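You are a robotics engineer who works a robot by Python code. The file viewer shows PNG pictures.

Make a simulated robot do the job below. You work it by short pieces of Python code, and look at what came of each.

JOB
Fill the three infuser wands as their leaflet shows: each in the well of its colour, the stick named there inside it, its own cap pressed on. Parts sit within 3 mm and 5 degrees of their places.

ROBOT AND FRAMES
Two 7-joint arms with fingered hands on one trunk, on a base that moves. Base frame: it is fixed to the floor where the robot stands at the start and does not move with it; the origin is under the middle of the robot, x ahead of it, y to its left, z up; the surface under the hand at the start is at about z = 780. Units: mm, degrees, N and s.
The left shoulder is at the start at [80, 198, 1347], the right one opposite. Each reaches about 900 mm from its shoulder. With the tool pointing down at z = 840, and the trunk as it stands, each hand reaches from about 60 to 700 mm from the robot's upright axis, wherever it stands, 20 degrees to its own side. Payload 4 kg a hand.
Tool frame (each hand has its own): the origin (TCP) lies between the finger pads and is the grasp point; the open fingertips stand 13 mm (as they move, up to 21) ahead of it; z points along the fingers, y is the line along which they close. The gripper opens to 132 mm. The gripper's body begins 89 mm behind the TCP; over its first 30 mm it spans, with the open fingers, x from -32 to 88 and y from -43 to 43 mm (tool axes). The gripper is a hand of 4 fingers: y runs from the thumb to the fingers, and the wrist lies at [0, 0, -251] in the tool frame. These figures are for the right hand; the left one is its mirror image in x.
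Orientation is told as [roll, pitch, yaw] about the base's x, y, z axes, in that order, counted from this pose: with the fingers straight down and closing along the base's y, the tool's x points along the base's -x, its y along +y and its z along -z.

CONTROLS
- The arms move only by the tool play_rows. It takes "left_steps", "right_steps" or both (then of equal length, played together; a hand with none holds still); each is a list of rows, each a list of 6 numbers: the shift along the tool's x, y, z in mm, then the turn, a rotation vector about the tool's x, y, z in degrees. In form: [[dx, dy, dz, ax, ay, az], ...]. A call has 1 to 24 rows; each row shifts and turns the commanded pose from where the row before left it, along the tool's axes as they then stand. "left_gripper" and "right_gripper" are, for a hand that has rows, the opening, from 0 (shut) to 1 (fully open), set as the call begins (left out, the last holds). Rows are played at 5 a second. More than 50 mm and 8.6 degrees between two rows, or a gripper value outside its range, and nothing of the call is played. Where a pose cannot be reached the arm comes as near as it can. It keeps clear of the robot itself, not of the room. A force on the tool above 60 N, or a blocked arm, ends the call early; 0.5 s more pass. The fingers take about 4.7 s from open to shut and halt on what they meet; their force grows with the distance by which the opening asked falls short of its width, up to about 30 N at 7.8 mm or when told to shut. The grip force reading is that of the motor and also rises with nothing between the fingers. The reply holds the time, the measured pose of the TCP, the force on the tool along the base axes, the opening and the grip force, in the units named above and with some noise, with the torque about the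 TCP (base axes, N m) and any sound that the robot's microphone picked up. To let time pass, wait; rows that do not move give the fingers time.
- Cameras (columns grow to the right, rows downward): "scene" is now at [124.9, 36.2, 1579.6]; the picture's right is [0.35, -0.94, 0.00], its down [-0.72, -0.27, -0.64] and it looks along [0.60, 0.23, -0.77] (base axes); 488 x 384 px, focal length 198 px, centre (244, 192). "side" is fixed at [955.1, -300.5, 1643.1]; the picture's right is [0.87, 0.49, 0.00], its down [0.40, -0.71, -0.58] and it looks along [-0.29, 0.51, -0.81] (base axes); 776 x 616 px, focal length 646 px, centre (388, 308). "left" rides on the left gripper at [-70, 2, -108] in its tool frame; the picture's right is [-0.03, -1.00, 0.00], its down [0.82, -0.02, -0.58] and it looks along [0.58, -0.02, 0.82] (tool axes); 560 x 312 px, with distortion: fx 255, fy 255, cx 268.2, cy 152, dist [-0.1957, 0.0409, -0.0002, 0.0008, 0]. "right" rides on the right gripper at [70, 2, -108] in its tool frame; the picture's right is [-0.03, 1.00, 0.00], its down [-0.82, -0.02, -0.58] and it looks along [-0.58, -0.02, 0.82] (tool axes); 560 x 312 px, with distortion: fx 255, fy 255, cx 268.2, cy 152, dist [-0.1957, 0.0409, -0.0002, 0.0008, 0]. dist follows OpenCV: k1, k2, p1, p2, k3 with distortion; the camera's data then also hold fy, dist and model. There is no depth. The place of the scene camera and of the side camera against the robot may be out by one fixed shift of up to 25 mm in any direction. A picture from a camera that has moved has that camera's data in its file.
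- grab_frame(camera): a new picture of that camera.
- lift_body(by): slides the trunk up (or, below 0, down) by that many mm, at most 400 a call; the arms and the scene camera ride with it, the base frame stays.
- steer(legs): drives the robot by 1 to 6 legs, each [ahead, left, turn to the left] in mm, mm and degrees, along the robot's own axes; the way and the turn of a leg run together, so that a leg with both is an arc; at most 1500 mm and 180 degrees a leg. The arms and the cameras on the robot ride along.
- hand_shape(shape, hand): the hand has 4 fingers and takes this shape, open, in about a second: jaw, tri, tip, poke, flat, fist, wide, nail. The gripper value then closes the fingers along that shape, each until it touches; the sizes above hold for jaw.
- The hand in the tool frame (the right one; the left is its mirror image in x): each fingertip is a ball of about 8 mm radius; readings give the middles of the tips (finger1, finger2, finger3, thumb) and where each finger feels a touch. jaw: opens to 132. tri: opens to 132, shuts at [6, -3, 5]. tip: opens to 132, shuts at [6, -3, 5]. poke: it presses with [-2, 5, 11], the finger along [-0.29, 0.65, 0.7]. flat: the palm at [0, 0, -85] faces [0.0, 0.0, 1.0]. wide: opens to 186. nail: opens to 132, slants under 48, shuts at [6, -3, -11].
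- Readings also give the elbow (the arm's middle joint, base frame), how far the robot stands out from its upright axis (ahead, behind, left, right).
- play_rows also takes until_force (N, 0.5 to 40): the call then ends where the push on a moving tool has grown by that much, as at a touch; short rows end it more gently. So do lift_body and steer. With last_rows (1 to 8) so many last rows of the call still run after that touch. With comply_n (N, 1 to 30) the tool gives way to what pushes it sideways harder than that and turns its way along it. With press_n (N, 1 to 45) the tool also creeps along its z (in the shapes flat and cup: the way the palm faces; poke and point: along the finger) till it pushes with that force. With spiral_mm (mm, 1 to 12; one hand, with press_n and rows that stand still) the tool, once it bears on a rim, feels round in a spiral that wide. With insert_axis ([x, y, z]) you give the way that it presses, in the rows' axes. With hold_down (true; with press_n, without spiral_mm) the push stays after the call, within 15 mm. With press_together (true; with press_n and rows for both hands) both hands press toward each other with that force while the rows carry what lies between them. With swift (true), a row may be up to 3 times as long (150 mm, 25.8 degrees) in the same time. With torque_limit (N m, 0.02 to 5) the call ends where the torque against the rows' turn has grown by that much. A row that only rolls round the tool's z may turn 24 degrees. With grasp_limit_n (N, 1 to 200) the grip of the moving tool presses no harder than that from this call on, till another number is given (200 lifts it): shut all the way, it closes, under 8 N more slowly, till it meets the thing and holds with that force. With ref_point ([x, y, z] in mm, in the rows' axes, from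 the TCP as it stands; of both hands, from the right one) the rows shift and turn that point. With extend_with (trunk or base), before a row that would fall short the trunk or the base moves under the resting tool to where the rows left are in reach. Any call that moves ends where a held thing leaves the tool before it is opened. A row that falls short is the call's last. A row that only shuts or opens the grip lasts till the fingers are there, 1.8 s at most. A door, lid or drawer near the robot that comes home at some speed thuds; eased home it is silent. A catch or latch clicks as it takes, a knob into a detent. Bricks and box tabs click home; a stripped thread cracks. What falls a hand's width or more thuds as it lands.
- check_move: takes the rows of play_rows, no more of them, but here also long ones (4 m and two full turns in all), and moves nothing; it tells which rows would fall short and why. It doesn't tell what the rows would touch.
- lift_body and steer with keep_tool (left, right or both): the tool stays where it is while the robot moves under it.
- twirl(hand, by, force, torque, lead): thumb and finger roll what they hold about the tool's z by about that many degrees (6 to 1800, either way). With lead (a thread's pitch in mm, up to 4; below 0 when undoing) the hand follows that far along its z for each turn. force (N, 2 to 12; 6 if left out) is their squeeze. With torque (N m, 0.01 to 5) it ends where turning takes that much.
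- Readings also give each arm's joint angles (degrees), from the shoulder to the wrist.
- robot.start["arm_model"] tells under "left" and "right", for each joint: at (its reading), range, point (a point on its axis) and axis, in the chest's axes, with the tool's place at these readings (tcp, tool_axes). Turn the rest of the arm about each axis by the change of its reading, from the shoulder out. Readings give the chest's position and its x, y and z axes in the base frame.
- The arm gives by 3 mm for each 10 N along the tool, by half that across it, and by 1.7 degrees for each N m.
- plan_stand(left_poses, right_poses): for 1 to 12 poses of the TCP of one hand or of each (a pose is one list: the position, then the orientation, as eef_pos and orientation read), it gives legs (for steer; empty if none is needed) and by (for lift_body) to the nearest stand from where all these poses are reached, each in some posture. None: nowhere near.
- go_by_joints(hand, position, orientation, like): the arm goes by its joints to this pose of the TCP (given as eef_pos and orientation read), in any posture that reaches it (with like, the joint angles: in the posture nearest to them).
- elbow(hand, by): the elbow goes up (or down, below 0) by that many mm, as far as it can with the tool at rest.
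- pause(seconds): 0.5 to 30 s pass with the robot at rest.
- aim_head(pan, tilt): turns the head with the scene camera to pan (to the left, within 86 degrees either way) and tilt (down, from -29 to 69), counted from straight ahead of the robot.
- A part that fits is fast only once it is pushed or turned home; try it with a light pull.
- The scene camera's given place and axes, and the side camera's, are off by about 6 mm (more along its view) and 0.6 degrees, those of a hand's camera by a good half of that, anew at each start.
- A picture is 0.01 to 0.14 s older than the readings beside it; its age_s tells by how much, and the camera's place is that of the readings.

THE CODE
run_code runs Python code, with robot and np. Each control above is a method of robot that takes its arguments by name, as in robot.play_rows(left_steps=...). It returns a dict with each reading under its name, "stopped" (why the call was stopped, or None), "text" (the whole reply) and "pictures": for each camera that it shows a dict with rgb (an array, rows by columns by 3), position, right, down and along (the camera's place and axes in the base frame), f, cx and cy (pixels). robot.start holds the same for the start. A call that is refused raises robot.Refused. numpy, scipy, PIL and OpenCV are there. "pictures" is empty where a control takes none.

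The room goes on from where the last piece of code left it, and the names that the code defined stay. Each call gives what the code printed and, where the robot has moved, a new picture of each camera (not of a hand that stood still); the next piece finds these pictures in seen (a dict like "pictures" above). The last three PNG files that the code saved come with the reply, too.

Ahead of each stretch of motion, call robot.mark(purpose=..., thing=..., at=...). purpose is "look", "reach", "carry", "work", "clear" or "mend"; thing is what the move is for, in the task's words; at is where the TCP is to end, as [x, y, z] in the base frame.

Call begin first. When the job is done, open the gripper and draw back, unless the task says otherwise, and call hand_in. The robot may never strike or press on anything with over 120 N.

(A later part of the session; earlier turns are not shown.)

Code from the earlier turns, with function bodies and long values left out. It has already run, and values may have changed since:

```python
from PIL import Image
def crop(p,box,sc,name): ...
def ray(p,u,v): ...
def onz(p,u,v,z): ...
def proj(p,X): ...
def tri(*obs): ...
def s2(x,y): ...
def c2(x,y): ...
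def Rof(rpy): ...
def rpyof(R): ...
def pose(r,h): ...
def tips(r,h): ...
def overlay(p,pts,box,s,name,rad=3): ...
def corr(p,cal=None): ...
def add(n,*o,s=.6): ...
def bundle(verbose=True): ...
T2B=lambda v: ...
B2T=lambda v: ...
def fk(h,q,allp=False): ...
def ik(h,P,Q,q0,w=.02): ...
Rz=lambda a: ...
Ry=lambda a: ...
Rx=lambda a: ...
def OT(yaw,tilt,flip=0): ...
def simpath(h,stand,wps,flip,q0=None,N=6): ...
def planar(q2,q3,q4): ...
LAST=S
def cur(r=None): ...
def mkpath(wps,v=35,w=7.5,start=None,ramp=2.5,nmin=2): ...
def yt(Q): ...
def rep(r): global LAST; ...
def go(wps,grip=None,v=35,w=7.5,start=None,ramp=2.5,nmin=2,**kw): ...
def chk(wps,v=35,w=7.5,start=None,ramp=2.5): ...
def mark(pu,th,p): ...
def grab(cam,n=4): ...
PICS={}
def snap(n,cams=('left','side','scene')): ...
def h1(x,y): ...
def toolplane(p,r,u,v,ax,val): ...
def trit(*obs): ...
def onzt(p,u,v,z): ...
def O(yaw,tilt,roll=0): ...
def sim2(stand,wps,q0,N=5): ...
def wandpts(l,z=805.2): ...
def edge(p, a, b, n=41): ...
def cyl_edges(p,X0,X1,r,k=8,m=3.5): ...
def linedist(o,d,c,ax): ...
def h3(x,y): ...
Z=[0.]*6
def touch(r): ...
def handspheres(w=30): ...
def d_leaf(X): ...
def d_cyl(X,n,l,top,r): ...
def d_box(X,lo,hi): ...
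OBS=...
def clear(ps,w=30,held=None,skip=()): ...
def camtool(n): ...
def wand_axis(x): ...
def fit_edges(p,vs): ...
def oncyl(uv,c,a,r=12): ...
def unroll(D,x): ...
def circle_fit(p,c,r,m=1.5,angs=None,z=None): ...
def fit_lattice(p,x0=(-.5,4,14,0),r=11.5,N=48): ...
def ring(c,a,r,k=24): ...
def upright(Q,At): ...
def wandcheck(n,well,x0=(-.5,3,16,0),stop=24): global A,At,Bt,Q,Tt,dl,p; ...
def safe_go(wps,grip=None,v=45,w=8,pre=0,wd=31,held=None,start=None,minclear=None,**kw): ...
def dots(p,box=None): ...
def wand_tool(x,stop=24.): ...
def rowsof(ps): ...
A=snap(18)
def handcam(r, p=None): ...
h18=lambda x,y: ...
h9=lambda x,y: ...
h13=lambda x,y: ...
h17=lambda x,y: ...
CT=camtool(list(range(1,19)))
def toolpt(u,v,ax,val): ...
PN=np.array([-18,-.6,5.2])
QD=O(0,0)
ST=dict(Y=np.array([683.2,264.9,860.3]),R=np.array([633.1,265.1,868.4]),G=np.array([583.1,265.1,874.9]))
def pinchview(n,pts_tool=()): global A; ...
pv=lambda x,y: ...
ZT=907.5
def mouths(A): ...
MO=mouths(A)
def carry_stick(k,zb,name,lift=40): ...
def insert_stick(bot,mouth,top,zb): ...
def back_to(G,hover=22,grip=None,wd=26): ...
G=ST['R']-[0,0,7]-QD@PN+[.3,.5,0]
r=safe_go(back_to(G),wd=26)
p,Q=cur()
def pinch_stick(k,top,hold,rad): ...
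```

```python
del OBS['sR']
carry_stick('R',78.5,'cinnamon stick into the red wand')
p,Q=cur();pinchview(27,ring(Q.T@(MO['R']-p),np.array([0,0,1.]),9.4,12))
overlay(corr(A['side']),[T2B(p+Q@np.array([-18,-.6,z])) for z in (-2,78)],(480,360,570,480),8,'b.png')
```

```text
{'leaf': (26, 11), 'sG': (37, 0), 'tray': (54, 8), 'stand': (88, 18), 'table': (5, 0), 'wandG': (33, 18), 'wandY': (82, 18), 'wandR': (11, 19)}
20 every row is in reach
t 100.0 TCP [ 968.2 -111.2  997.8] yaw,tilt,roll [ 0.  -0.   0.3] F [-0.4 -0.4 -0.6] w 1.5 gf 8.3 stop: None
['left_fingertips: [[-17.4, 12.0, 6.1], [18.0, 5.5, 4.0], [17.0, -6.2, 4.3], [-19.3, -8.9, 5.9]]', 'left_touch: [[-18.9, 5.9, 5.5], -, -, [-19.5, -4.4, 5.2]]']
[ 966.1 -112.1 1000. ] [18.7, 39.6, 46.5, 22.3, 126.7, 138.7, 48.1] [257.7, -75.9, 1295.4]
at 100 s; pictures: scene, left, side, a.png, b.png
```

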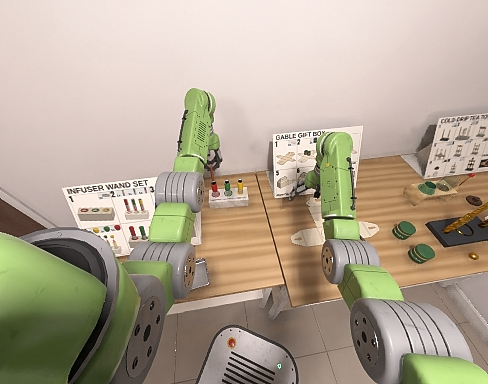

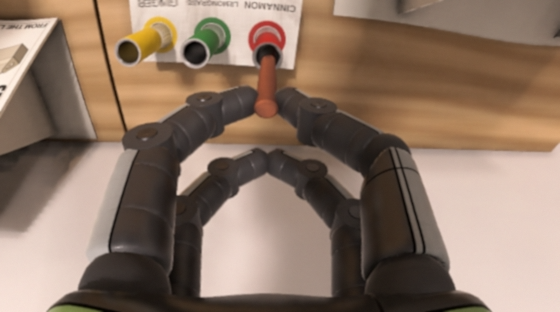

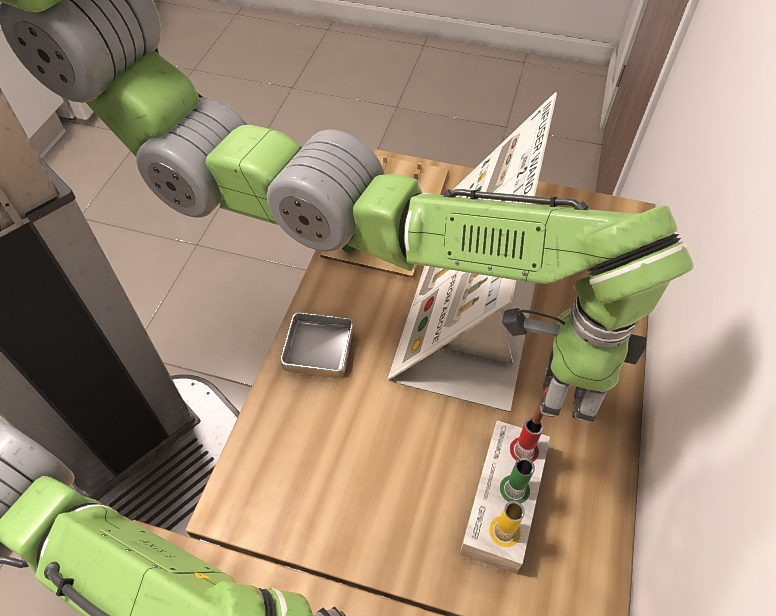

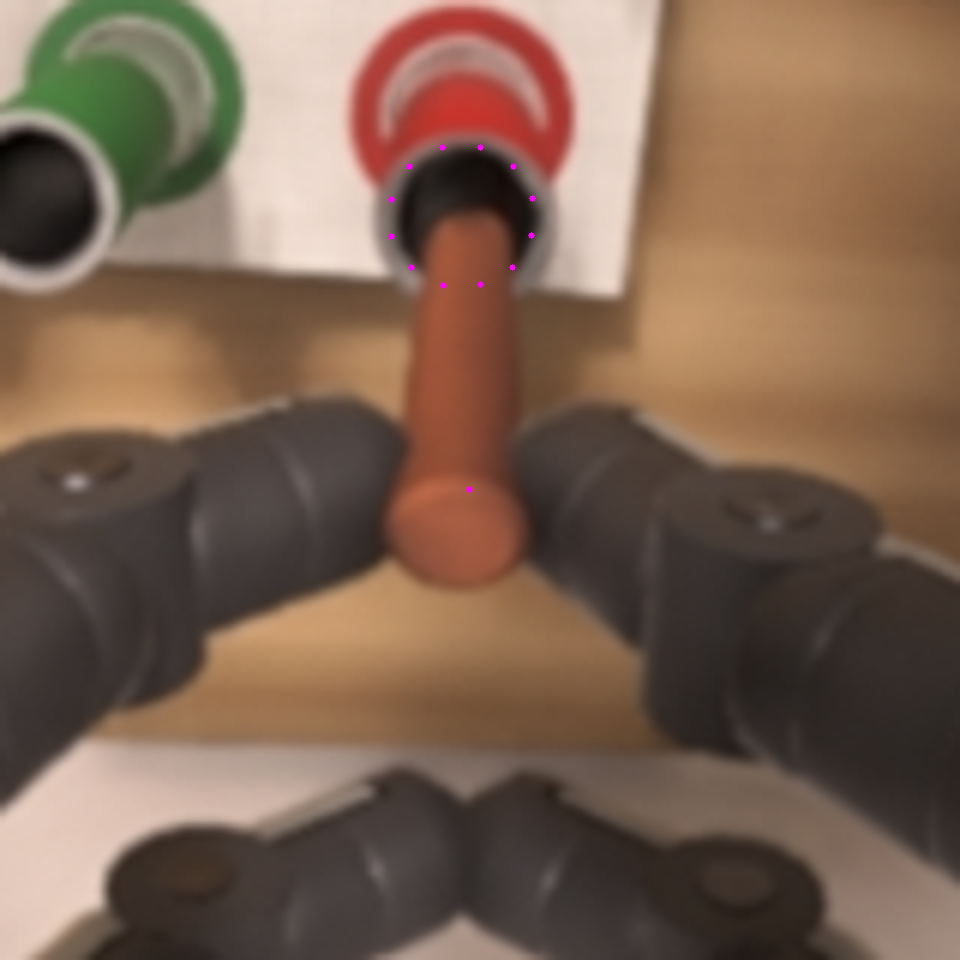

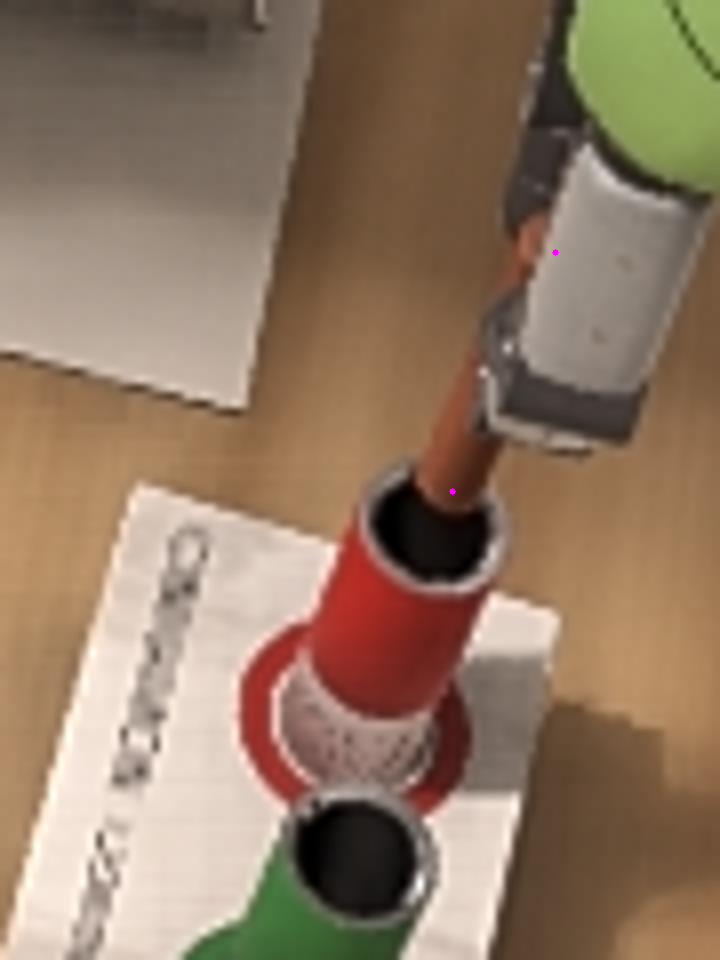

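```python
insert_stick((469,250),(467,215),(457,531),78.5)
assert LAST['stopped'] is None or cur()[0][2]<926
snap(28);mark('clear','cinnamon stick',cur()[0])
r=rep(robot.play_rows(left_steps=[Z],left_gripper=27/132));touch(r)
pinchview(29);Image.open('a.png').save('b.png')
G=ST['G']-[0,0,7]-QD@PN+[.3,.5,0]
W=back_to(G);W.insert(-1,((640,245,905),QD))
mark('reach','lemongrass stick',G)
r=safe_go(W,wd=27);print(G)
p,Q=cur();pinchview(30,ring(Q.T@(ST['G']-p),np.array([0,0,1.]),6,12))
```

```text
[-17.5  -0.8  78.5] [-18.9  -0.5  90.3] [-17.8   0.3  -2.2]
t 104.1 TCP [ 967.1 -109.4  923.7] yaw,tilt,roll [ 0.1 -0.   0.3] F [-0.5 -0.3  1.2] w 1.5 gf 7.4 stop: None
['left_fingertips: [[-17.4, 12.0, 6.1], [18.0, 5.5, 4.0], [17.0, -6.2, 4.3], [-19.3, -8.9, 5.9]]', 'left_touch: [[-18.2, 6.2, 6.0], -, -, [-18.7, -3.7, 5.2]]']
t 105.4 TCP [ 967.2 -109.3  923.8] yaw,tilt,roll [ 0.1 -0.   0.3] F [ 0.7 -0.2 -0.2] w 28.0 gf 0.2 stop: None
['left_fingertips: [[-17.8, 21.3, 4.5], [18.3, 20.8, 5.3], [18.7, -20.7, 4.8], [-18.6, -21.0, 5.6]]']
{'leaf': (30, 8), 'sG': (12, 17), 'tray': (111, 11), 'stand': (79, 0), 'table': (102, 17), 'wandG': (21, 0), 'wandY': (57, 3), 'wandR': (4, 0)}
17 every row is in reach
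t 109.9 TCP [599.1 266.1 896.8] yaw,tilt,roll [ 0.2 -0.1 -0.1] F [ 0.  -0.3  1.1] w 28.2 gf 0.1 stop: None
[601.4 265.  873.1]
at 110 s; pictures: scene, left, side, b.png, a.png
```

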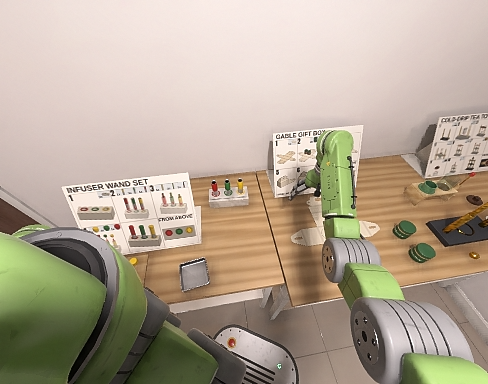

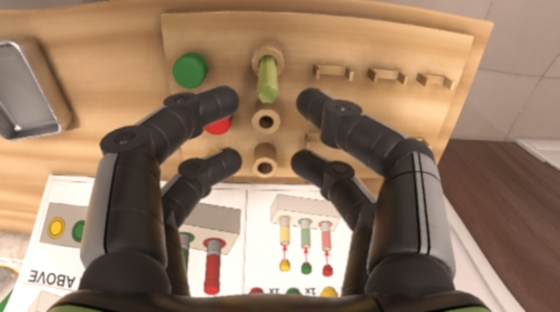

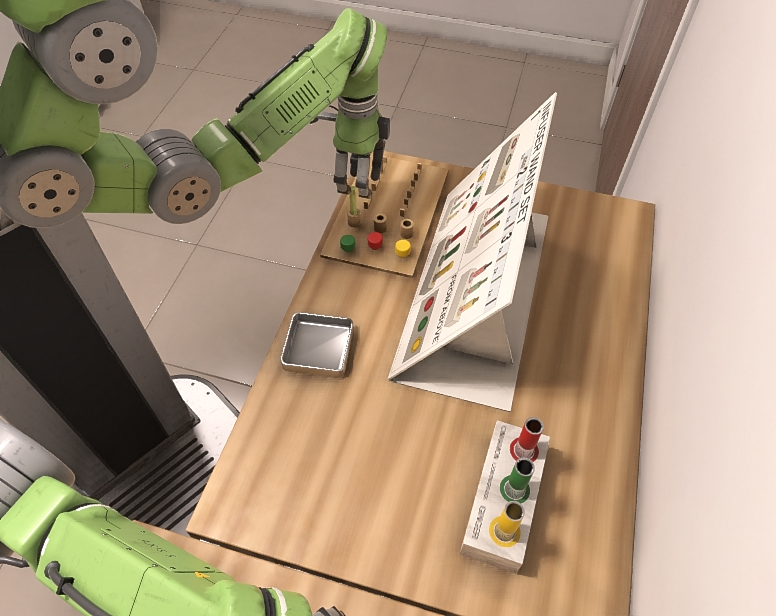

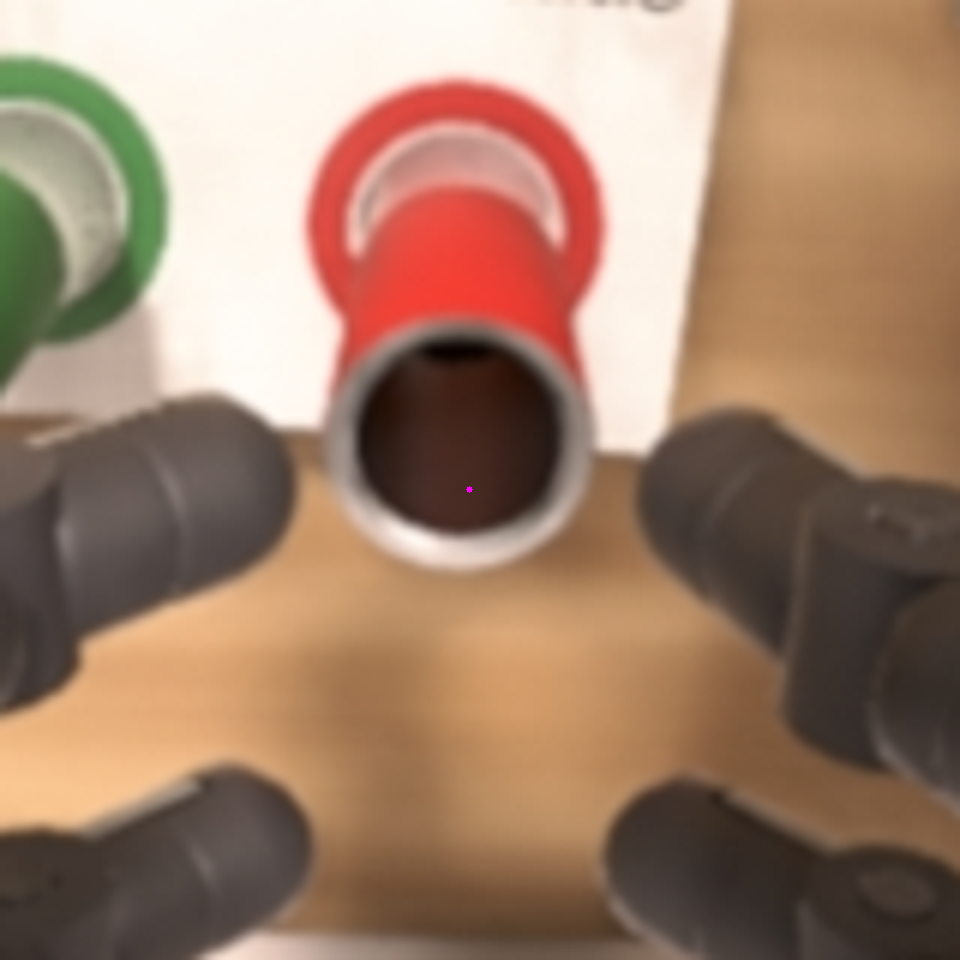

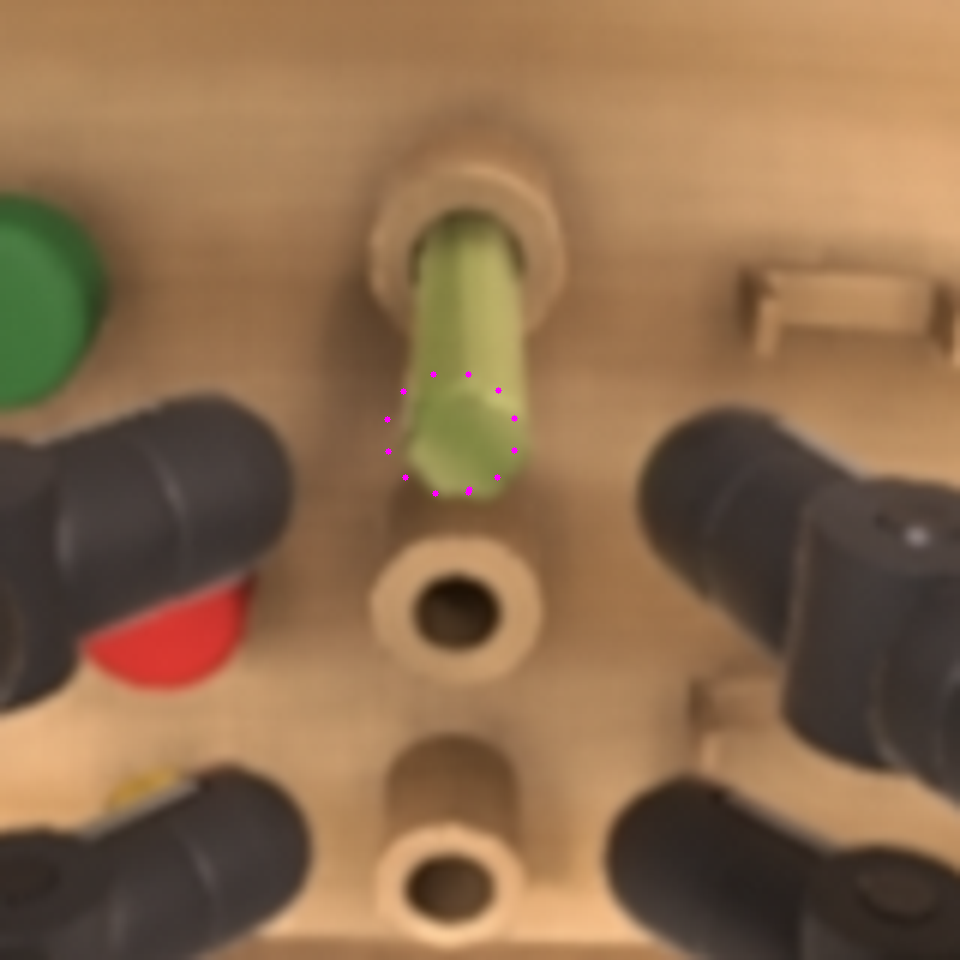

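```python
pinch_stick('G',(466,440),(468,258),6)
pinchview(31,ring(PN-[0,0,7],np.array([0,0,1.]),6,12));Image.open('a.png').save('c.png')
tt=LAST['left_touch'];print(tt)
assert LAST['left_finger_force']>3 and abs(LAST['left_fingertips'][0][1]-LAST['left_fingertips'][3][1])>19
del OBS['sG']
carry_stick('G',cur()[0][2]-786,'lemongrass stick into the green wand')
p,Q=cur();pinchview(32,ring(Q.T@(MO['G']-p),np.array([0,0,1.]),9.4,12))
overlay(corr(A['side']),[T2B(p+Q@np.array([-18,-.6,z])) for z in (-2,86)],(475,400,565,520),8,'b.png')
```

```text
[-15.4  -0.5  21.9] [-15.6  -0.7  81.8]
t 111.2 TCP [603.6 264.5 871.6] yaw,tilt,roll [ 0.2 -0.1  0. ] F [0.  0.5 0.1] w 28.2 gf 0.0 stop: None
t 113.9 TCP [603.6 264.3 871.5] yaw,tilt,roll [ 0.2 -0.1  0. ] F [ 0.3 -0.3  0.1] w 3.7 gf 7.0 stop: None
['left_fingertips: [[-18.3, 10.2, 5.8], [18.0, 6.0, 4.5], [17.3, -6.7, 5.8], [-18.0, -12.1, 5.1]]', 'left_touch: [[-19.9, 5.3, 4.6], -, -, [-20.0, -5.7, 4.5]]']
[[-19.9, 5.3, 4.6], None, None, [-20.0, -5.7, 4.5]]
{'leaf': (27, 11), 'tray': (55, 9), 'stand': (88, 18), 'table': (5, 0), 'wandG': (11, 19), 'wandY': (43, 20), 'wandR': (42, 20)}
20 every row is in reach
t 118.4 TCP [ 958.5 -173.  1006.8] yaw,tilt,roll [-0.4 -0.1  0.1] F [0.5 0.1 0.3] w 3.9 gf 8.1 stop: None
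['left_fingertips: [[-18.3, 10.2, 5.8], [18.0, 6.0, 4.5], [17.3, -6.7, 5.8], [-18.0, -12.1, 5.1]]', 'left_touch: [[-19.8, 4.7, 5.0], -, -, [-20.0, -6.7, 5.0]]']
[ 963.2 -169.8 1007. ] [12.7, 42.8, 46.6, 17.9, 128.3, 136.8, 55.0] [257.1, -77.0, 1292.9]
at 118 s; pictures: scene, left, side, c.png, a.png, b.png
```

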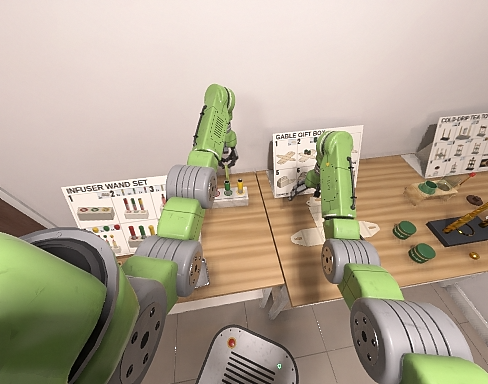

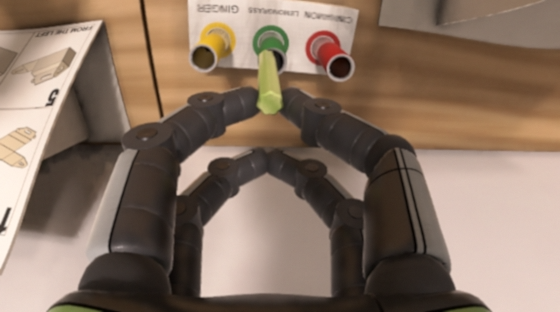

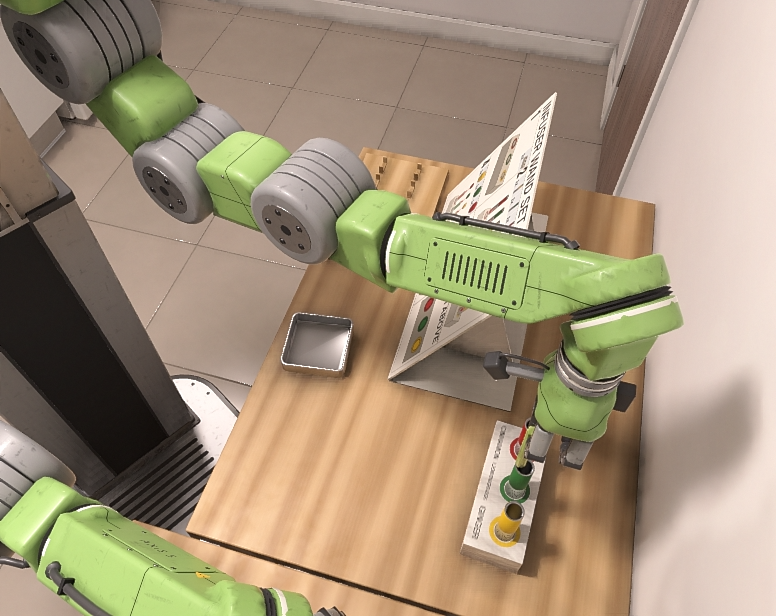

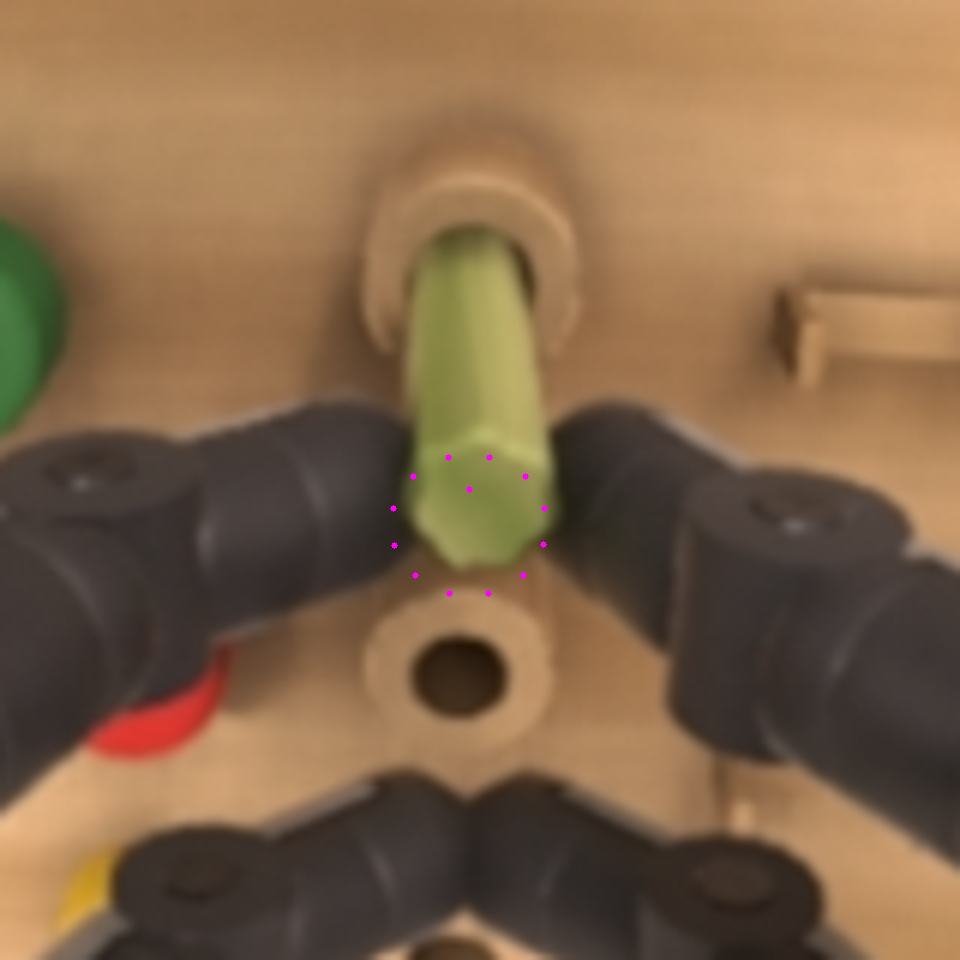

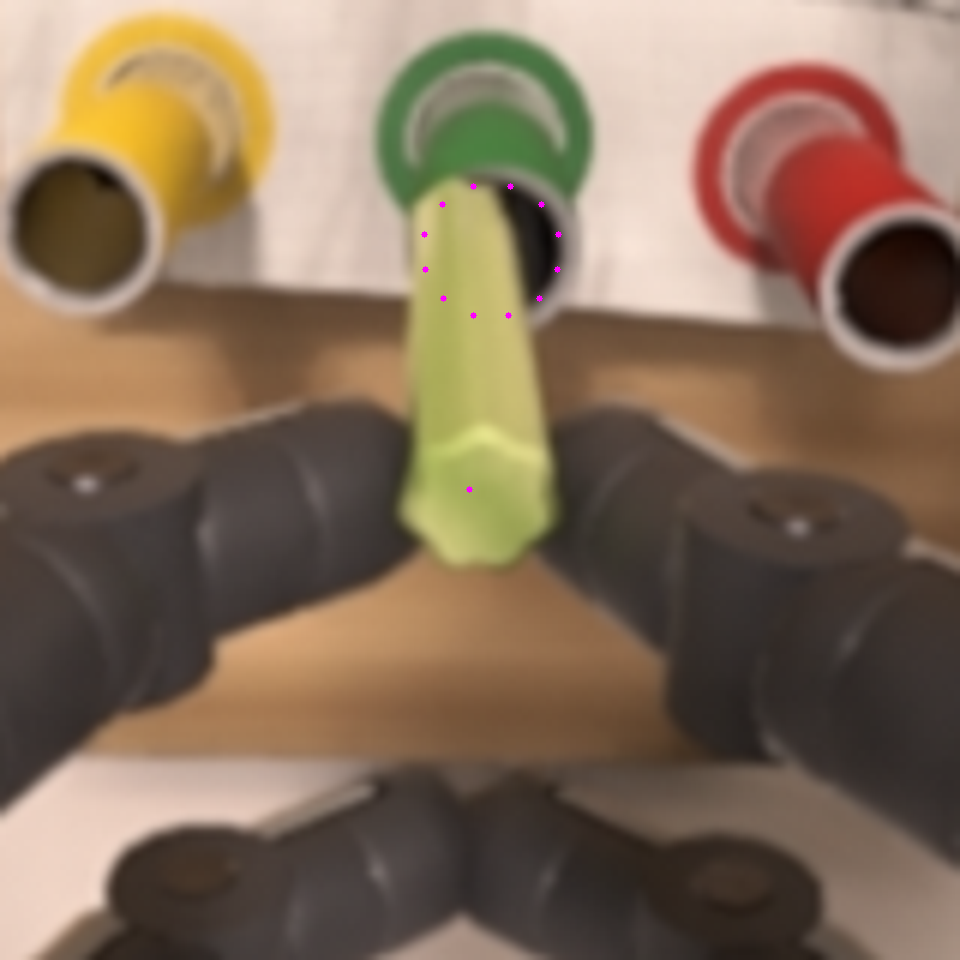

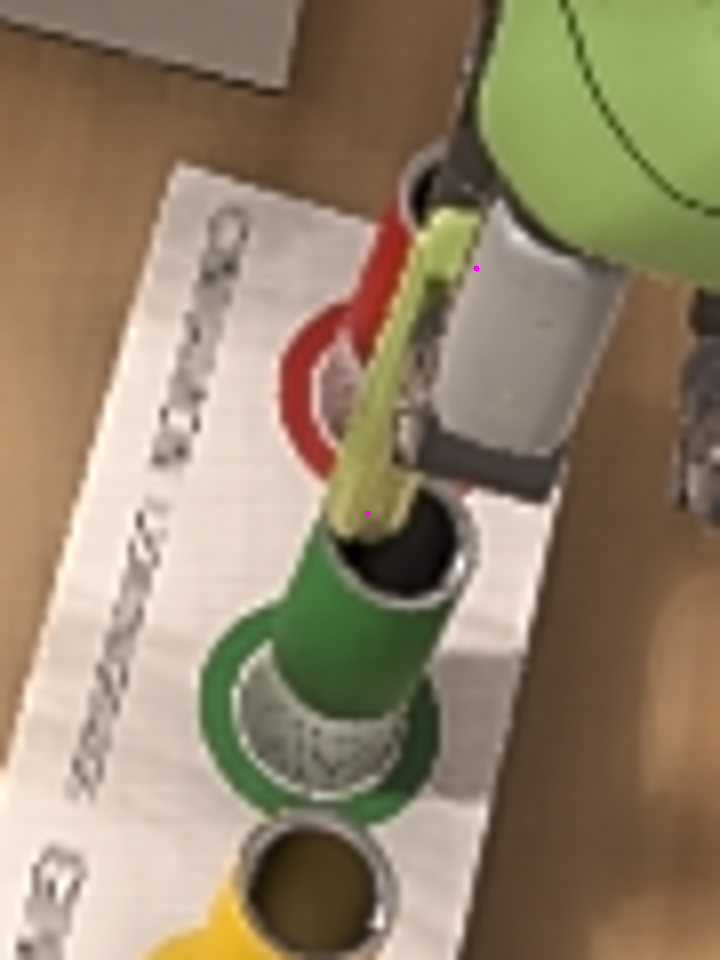

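```python
insert_stick((461,223),(494,247),(479,497),85.5)
assert LAST['stopped'] is None or cur()[0][2]<926
snap(33);mark('clear','lemongrass stick',cur()[0])
r=rep(robot.play_rows(left_steps=[Z],left_gripper=31/132));touch(r)
pinchview(34)
def handspheres(w=30,w2=None):
    s=[]
    for x,ww in((-18,w),(18,w if w2 is None else w2)):
        y=ww/2+8;a=np.array([y,5.2]);b=np.array([y+14.5-max(0,y-24)*.25,-13.3]);c=np.array([43+(y-16.3)*.5,-45])
        for sg in(-1,1):
            for q,rr in [(a,8),(a*.67+b*.33,8),(a*.33+b*.67,8),(b,10),((b+c)/2,9),(c,11),((38,-70),11),((28,-98),17),((26,-120),18)]: s.append((x,sg*q[0],q[1],rr))
    s+=[(-75,0,-105,18),(-82,0,-130,18),(50,0,-105,15),(50,0,-140,15),(0,0,-155,40),(0,0,-200,50),(0,0,-251,70)]
    return np.array(s,float)
CP=dict(G=np.array([592.2,201.8,809.6]),R=np.array([636.8,220.6,809.6]),Y=np.array([689.0,217.1,809.6]))
for k,n in dict(hG=583,hR=633,hY=683).items(): OBS[k]=lambda X,n=n:d_cyl(X,n,264.9,815.5,12.5)
for k in CP: OBS['c'+k]=lambda X,k=k:d_cyl(X,*CP[k],12.5)
for k,skip in [('Y',['cY']),('R',['cY','cR']),('G',['cY','cR','cG'])]:
    print(k)
    for yw in range(0,-121,-10):
        Q=O(yw,0);G=CP[k]-[0,0,6.5]-Q@PN;s=handspheres(31);X=G+s[:,:3]@Q.T
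        d={n:(f(X)-s[:,3]).min() for n,f in OBS.items() if n not in skip and n!='table'};n=min(d,key=d.get);print(yw,n,round(d[n],1),end='; ')
    print()
crop(PICS[18]['left'],(200,200,360,300),7,'b.png');crop(PICS[30]['side'],(330,222,420,266),12,'c.png')
```

```text
[-19.1   0.3  85.5] [-12.3  -4.4  99.3] [-20.7  -1.3  -2.2]
t 123.1 TCP [ 967.9 -167.6  925. ] yaw,tilt,roll [-0.4  0.1  0.1] F [ 0.7 -0.4  0.8] w 3.9 gf 7.9 stop: None
['left_fingertips: [[-18.3, 10.2, 5.8], [18.0, 6.0, 4.5], [17.3, -6.7, 5.8], [-18.0, -12.1, 5.1]]', 'left_touch: [[-20.0, 5.6, 5.5], -, -, [-20.2, -6.1, 4.9]]']
t 124.4 TCP [ 968.  -167.4  925.3] yaw,tilt,roll [-0.4  0.1  0.1] F [-0.1 -0.9 -0.1] w 30.9 gf 0.1 stop: None
['left_fingertips: [[-17.7, 23.4, 5.1], [18.2, 23.1, 5.0], [17.6, -23.0, 5.2], [-17.5, -24.1, 4.9]]']
Y
0 hY -4.2; -10 hY -2.6; -20 hY 1.8; -30 leaf 1.4; -40 leaf 1.0; -50 leaf 0.8; -60 leaf 2.1; -70 leaf 4.6; -80 cR 2.4; -90 cR 0.6; -100 cR 0.8; -110 cR 3.1; -120 cR 0.4; 
R
0 hR -8.0; -10 hR -5.1; -20 hR -1.1; -30 hR 4.3; -40 cG 4.9; -50 cG 0.7; -60 cG -1.4; -70 cG -1.7; -80 cG -0.5; -90 cG 1.8; -100 cG -5.2; -110 cG -8.0; -120 cG -8.0; 
G
0 hR 4.9; -10 hG 9.1; -20 hG 13.9; -30 hR 16.1; -40 hR 16.5; -50 hR 19.1; -60 hR 23.3; -70 hR 28.6; -80 hR 34.7; -90 hR 41.1; -100 hG 40.2; -110 hG 34.7; -120 hG 28.0;
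at 125 s; pictures: scene, left, side, a.png, b.png, c.png
```

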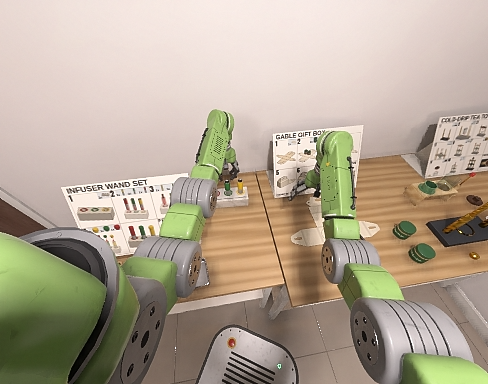

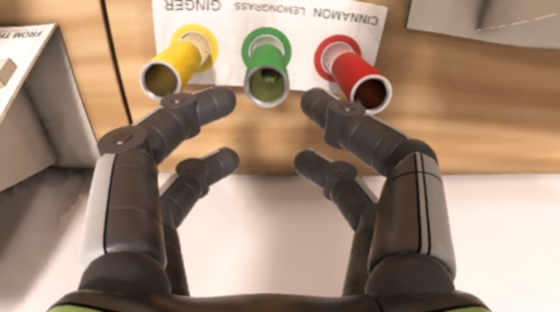

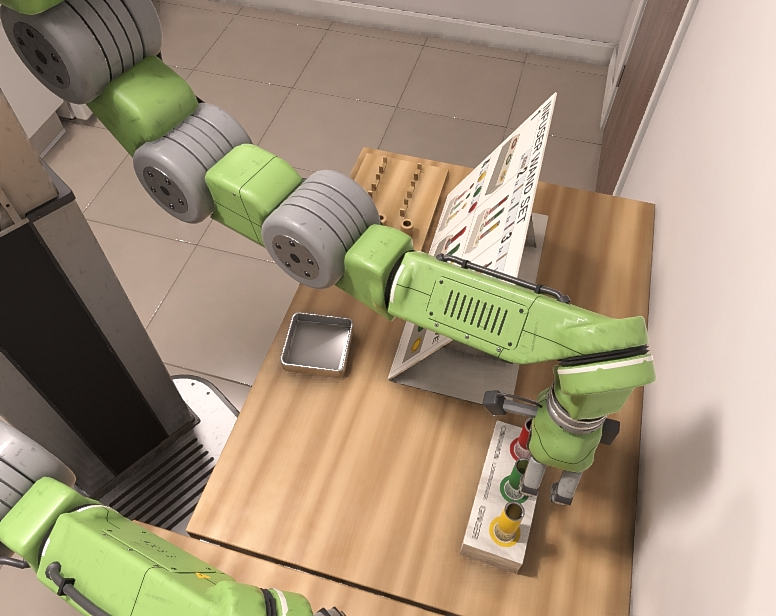

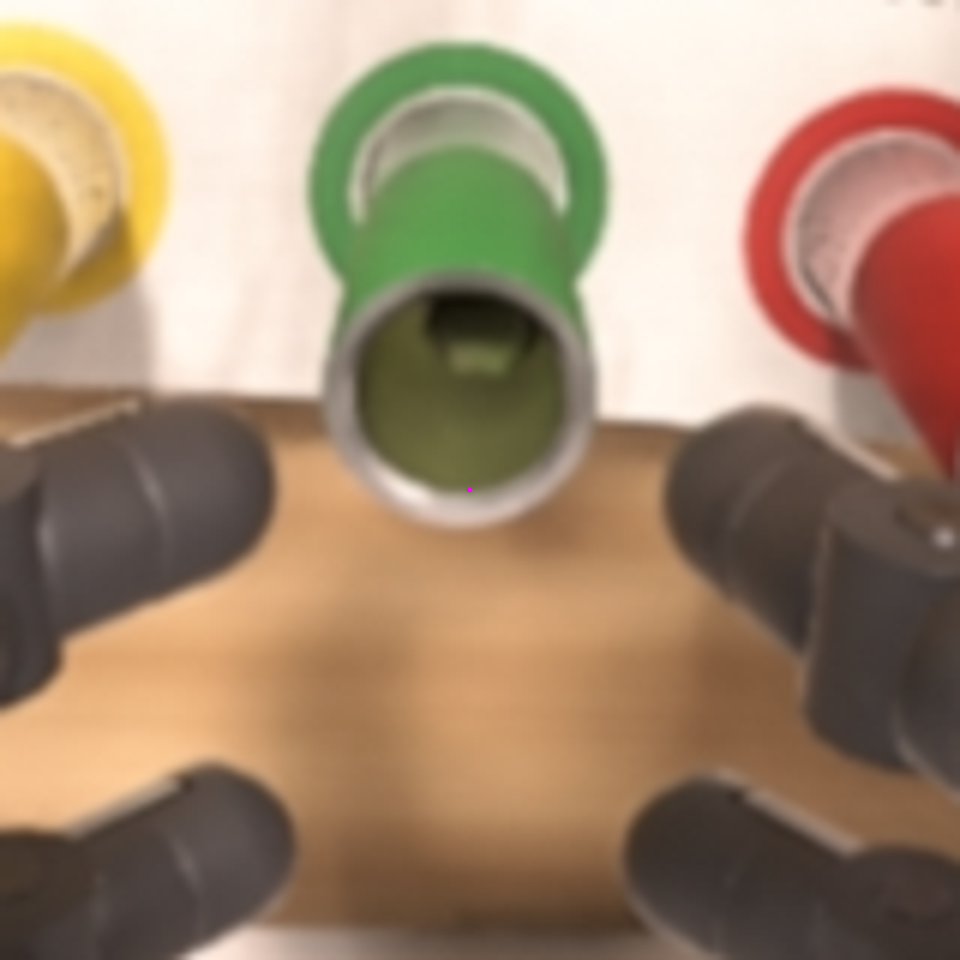

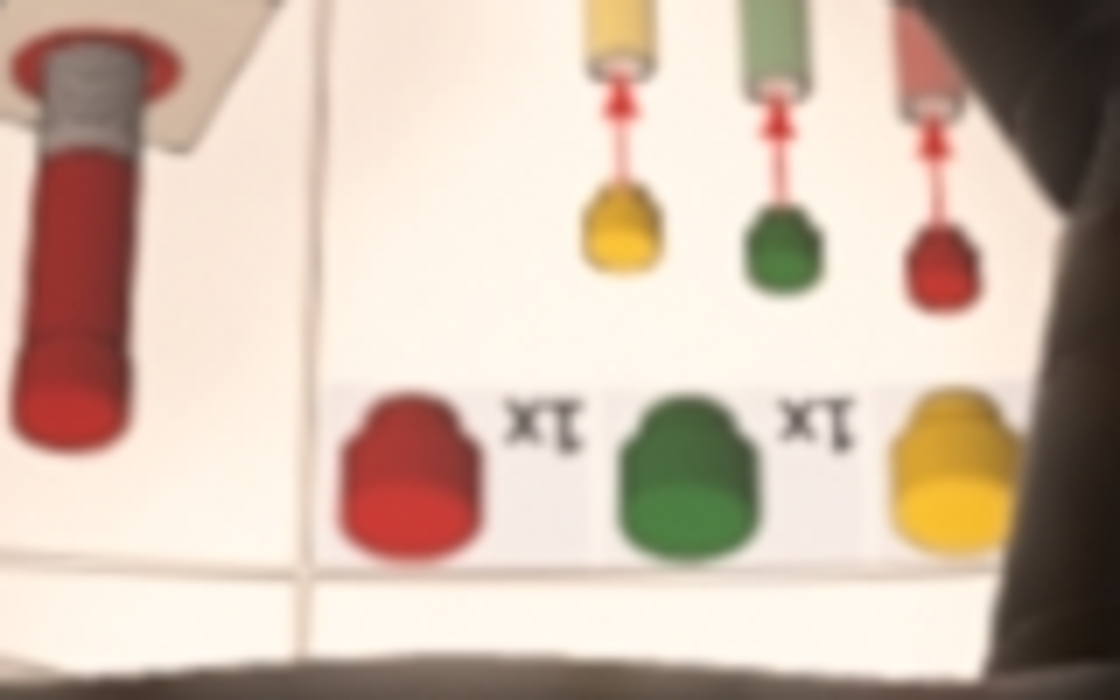

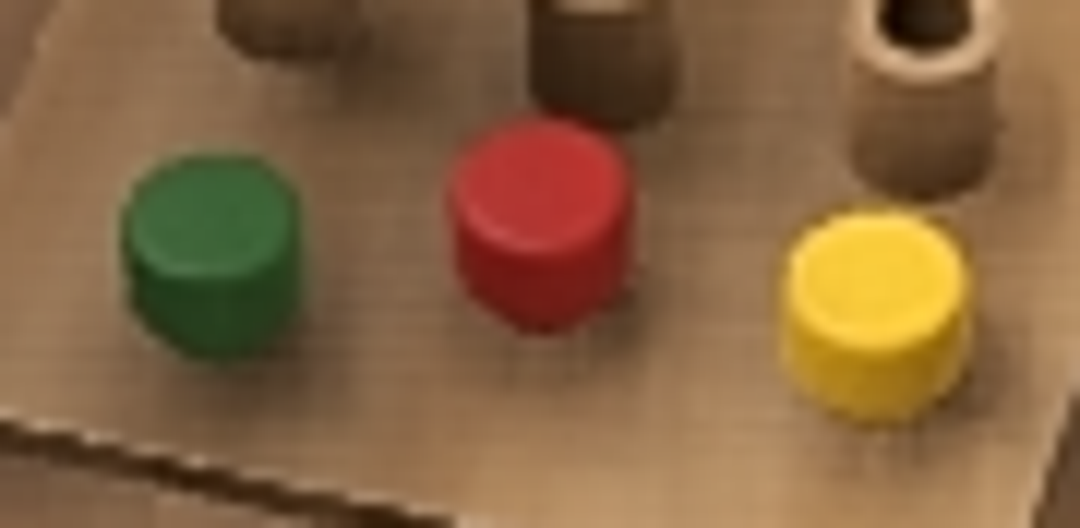

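```python
for k in CP: OBS['c'+k]=lambda X,k=k:d_cyl(X,*CP[k],13.1)
def hs2(w):
    s=handspheres(w);b=s[s[:,3]==10];return np.vstack([s,b+[4,0,0,-.5],b+[-4,0,0,-.5]])
for k,skip in [('Y',['cY']),('R',['cY','cR']),('G',['cY','cR','cG'])]:
    for tl_ in (0,8,15):
        out=[]
        for yw in range(0,-101,-4):
            Q=O(yw,tl_);G=CP[k]-[0,0,6.5]-Q@PN;s=hs2(33);X=G+s[:,:3]@Q.T
            d={n:(f(X)-s[:,3]).min() for n,f in OBS.items() if n not in skip and n!='table'};n=min(d,key=d.get);out.append((round(float(d[n]),1),yw,n))
        print(k,tl_,sorted(out)[::-1][:5] if k!='G' else out[:8])
for n in (18,25,26,30):
    q=dict(PICS[n]['left']);
    for k in 'GR':
        u,v=proj(corr(q),T2B(CP[k]))
        if 20<v<80: print(n,k,circle_fit(q,CP[k],13,2.5,angs=np.r_[-130:20:10]))
```

```text
Y 0 [(3.4, -72, 'cR'), (2.7, -76, 'cR'), (2.5, -68, 'leaf'), (1.4, -80, 'cR'), (1.2, -64, 'leaf')]
Y 8 [(4.2, -60, 'leaf'), (3.9, -64, 'cR'), (3.5, -36, 'leaf'), (3.5, -56, 'leaf'), (3.1, -32, 'hY')]
Y 15 [(7.0, -44, 'leaf'), (6.9, -52, 'leaf'), (6.8, -48, 'leaf'), (5.9, -40, 'hY'), (5.2, -56, 'cR')]
R 0 [(4.9, -36, 'hR'), (3.6, -40, 'cG'), (2.5, -32, 'hR'), (2.2, -44, 'cG'), (1.2, -88, 'cG')]
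R 8 [(2.3, -36, 'hR'), (2.3, -88, 'cG'), (2.1, -40, 'cG'), (0.9, -44, 'cG'), (0.7, -84, 'cG')]
R 15 [(3.2, -88, 'cG'), (2.6, -92, 'cG'), (1.4, -84, 'cG'), (0.9, -40, 'cG'), (0.1, -36, 'hR')]
G 0 [(4.2, 0, 'hR'), (5.2, -4, 'hG'), (6.1, -8, 'hG'), (7.3, -12, 'hG'), (8.8, -16, 'hG'), (10.7, -20, 'hG'), (12.7, -24, 'hG'), (15.0, -28, 'hG')]
G 8 [(4.1, 0, 'hG'), (4.1, -4, 'hG'), (4.6, -8, 'hG'), (5.6, -12, 'hG'), (6.9, -16, 'hG'), (8.5, -20, 'hG'), (10.4, -24, 'hG'), (12.5, -28, 'hG')]
G 15 [(3.6, 0, 'hG'), (3.3, -4, 'hG'), (3.5, -8, 'hG'), (4.1, -12, 'hG'), (5.2, -16, 'hG'), (6.6, -20, 'hG'), (8.4, -24, 'hG'), (10.4, -28, 'hG')]
18 R (array([637.8, 219.9, 809.6]), 12.78, 0.09)
25 R (array([638.3, 220.8, 809.6]), 13.22, 0.01)
26 R (array([638.2, 216.9, 809.6]), 11.43, 0.23)
30 G (array([592.8, 200.8, 809.6]), 13.35, 0.07)
at 125 s; pictures: none, as the robot has not moved
```

```python
Qc=O(-48,15);G=CP['Y']-[0,0,6.5]-Qc@PN+[.3,0,0];p,Q=cur()
W=[(p+[-8,0,16],Q),((865,-165,945),QD),((790,-135,930),QD),((738,0,900),O(-8,0)),((712,140,870),O(-32,6)),(G+[0,0,24],Qc)]
mark('reach','yellow cap',G)
r=safe_go(W,wd=34,grip=34.5/132);print(G)
def capview(n,c,rad=13.1):
    p,Q=cur();pinchview(n,ring(Q.T@(c-p),Q[2],rad,16))
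capview(35,CP['Y'])
```

```text
{'leaf': (19, 16), 'tray': (70, 11), 'stand': (80, 0), 'table': (39, 16), 'wandG': (8, 0), 'wandY': (18, 0), 'wandR': (14, 0), 'hG': (84, 16), 'hR': (55, 16), 'hY': (22, 16), 'cG': (53, 16), 'cR': (24, 16), 'cY': (13, 16)}
16 every row is in reach
t 129.3 TCP [699.8 203.4 835.9] yaw,tilt,roll [-47.7  15.1  -0.3] F [-0.1  0.4 -0.8] w 34.0 gf 0.0 stop: None
[699.6 204.8 812.8]
at 129 s; pictures: scene, left, side, a.png
```

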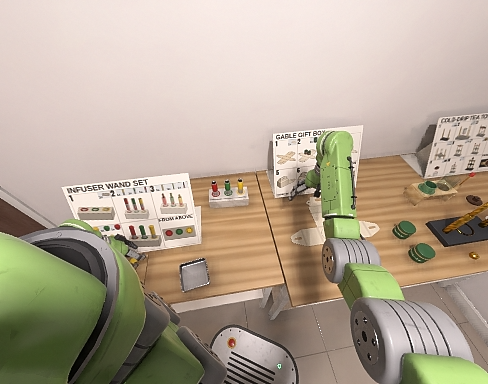

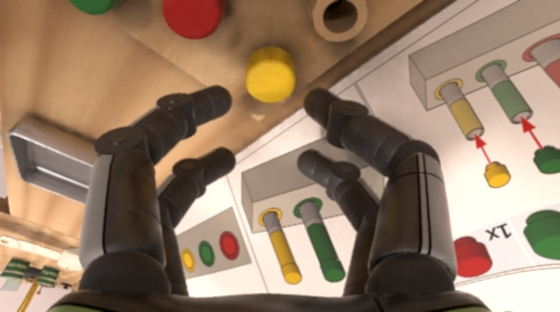

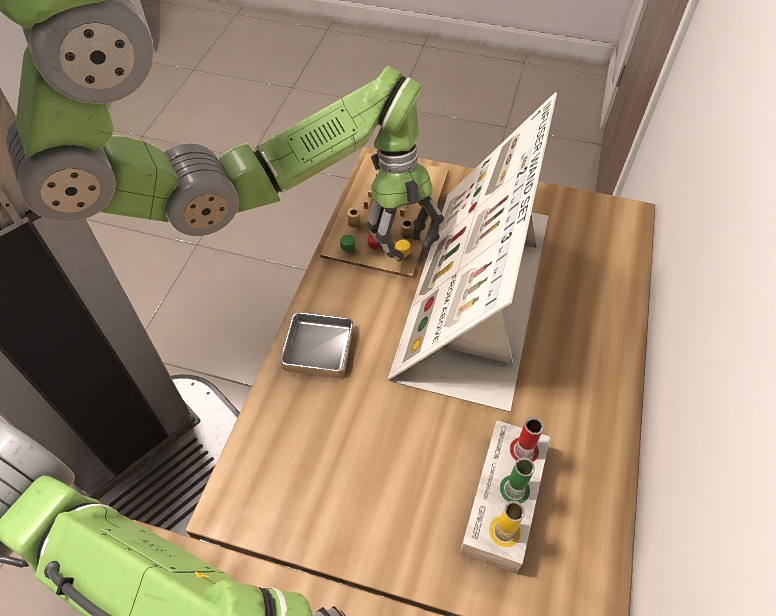

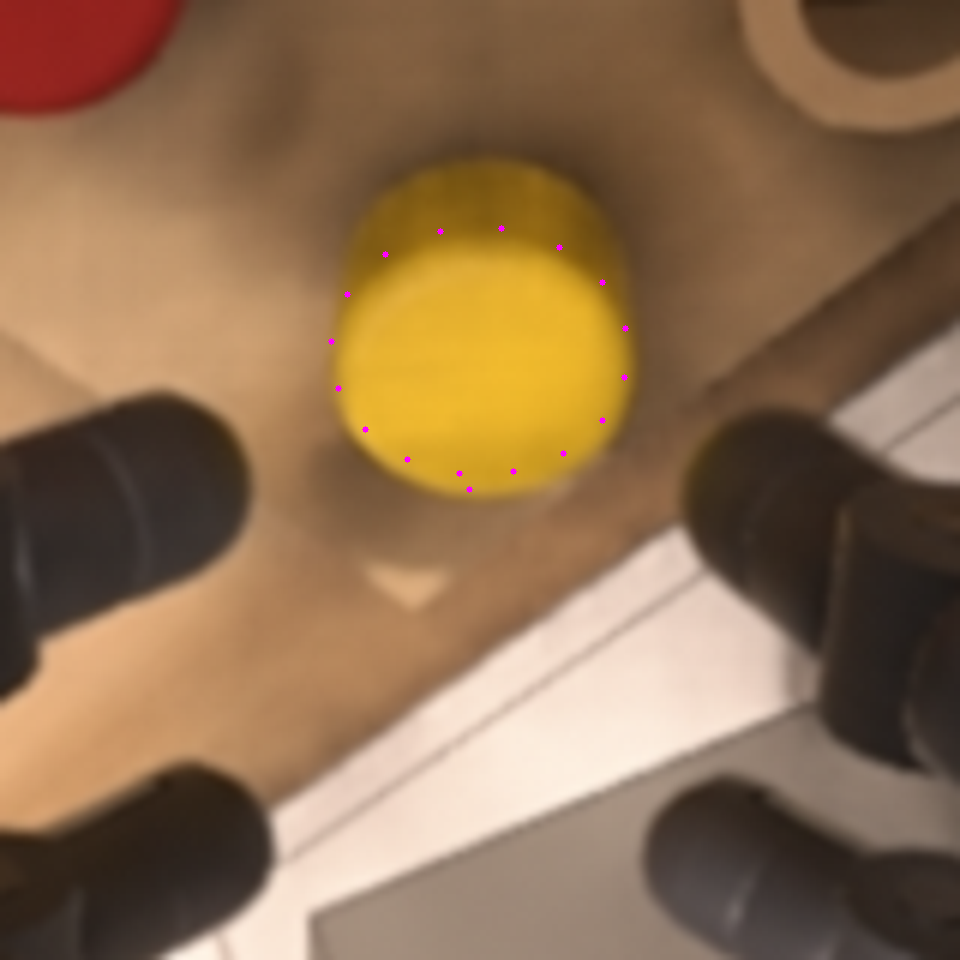

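```python
print(trit(s2(558,668),(A['left'],*pv(485,369))),trit(s2(558,668),(A['left'],*pv(485,369)),h9(253,355),h18(609,353)))
def tool_onz(uv,z):
    p,Q=cur();o,d=ray(CT,*uv);o=p+Q@o;d=Q@d;return o+d*(z-o[2])/d[2]
c=tool_onz(pv(485,371),810.8);print(c)
G=c-[0,0,7]-Qc@PN
r=go([(G,Qc)],v=8,ramp=2,until_force=4);print(G);touch(r)
capview(36,c)
```

```text
(array([689.2, 216.9, 809.7]), array([0.6, 0.6])) (array([689.4, 217. , 810. ]), array([0.9, 0.3, 0.1, 0.5]))
[689.8 217.1 810.8]
t 130.9 TCP [699.9 204.5 813.1] yaw,tilt,roll [-48.1  15.1   0.3] F [-0.9 -0.8  0.7] w 34.0 gf 0.1 stop: None
[700.1 204.8 813.5]
['left_fingertips: [[-17.3, 24.5, 5.3], [18.3, 25.2, 5.6], [18.0, -25.6, 4.9], [-18.2, -25.3, 5.0]]']
at 131 s; pictures: scene, left, side, a.png
```

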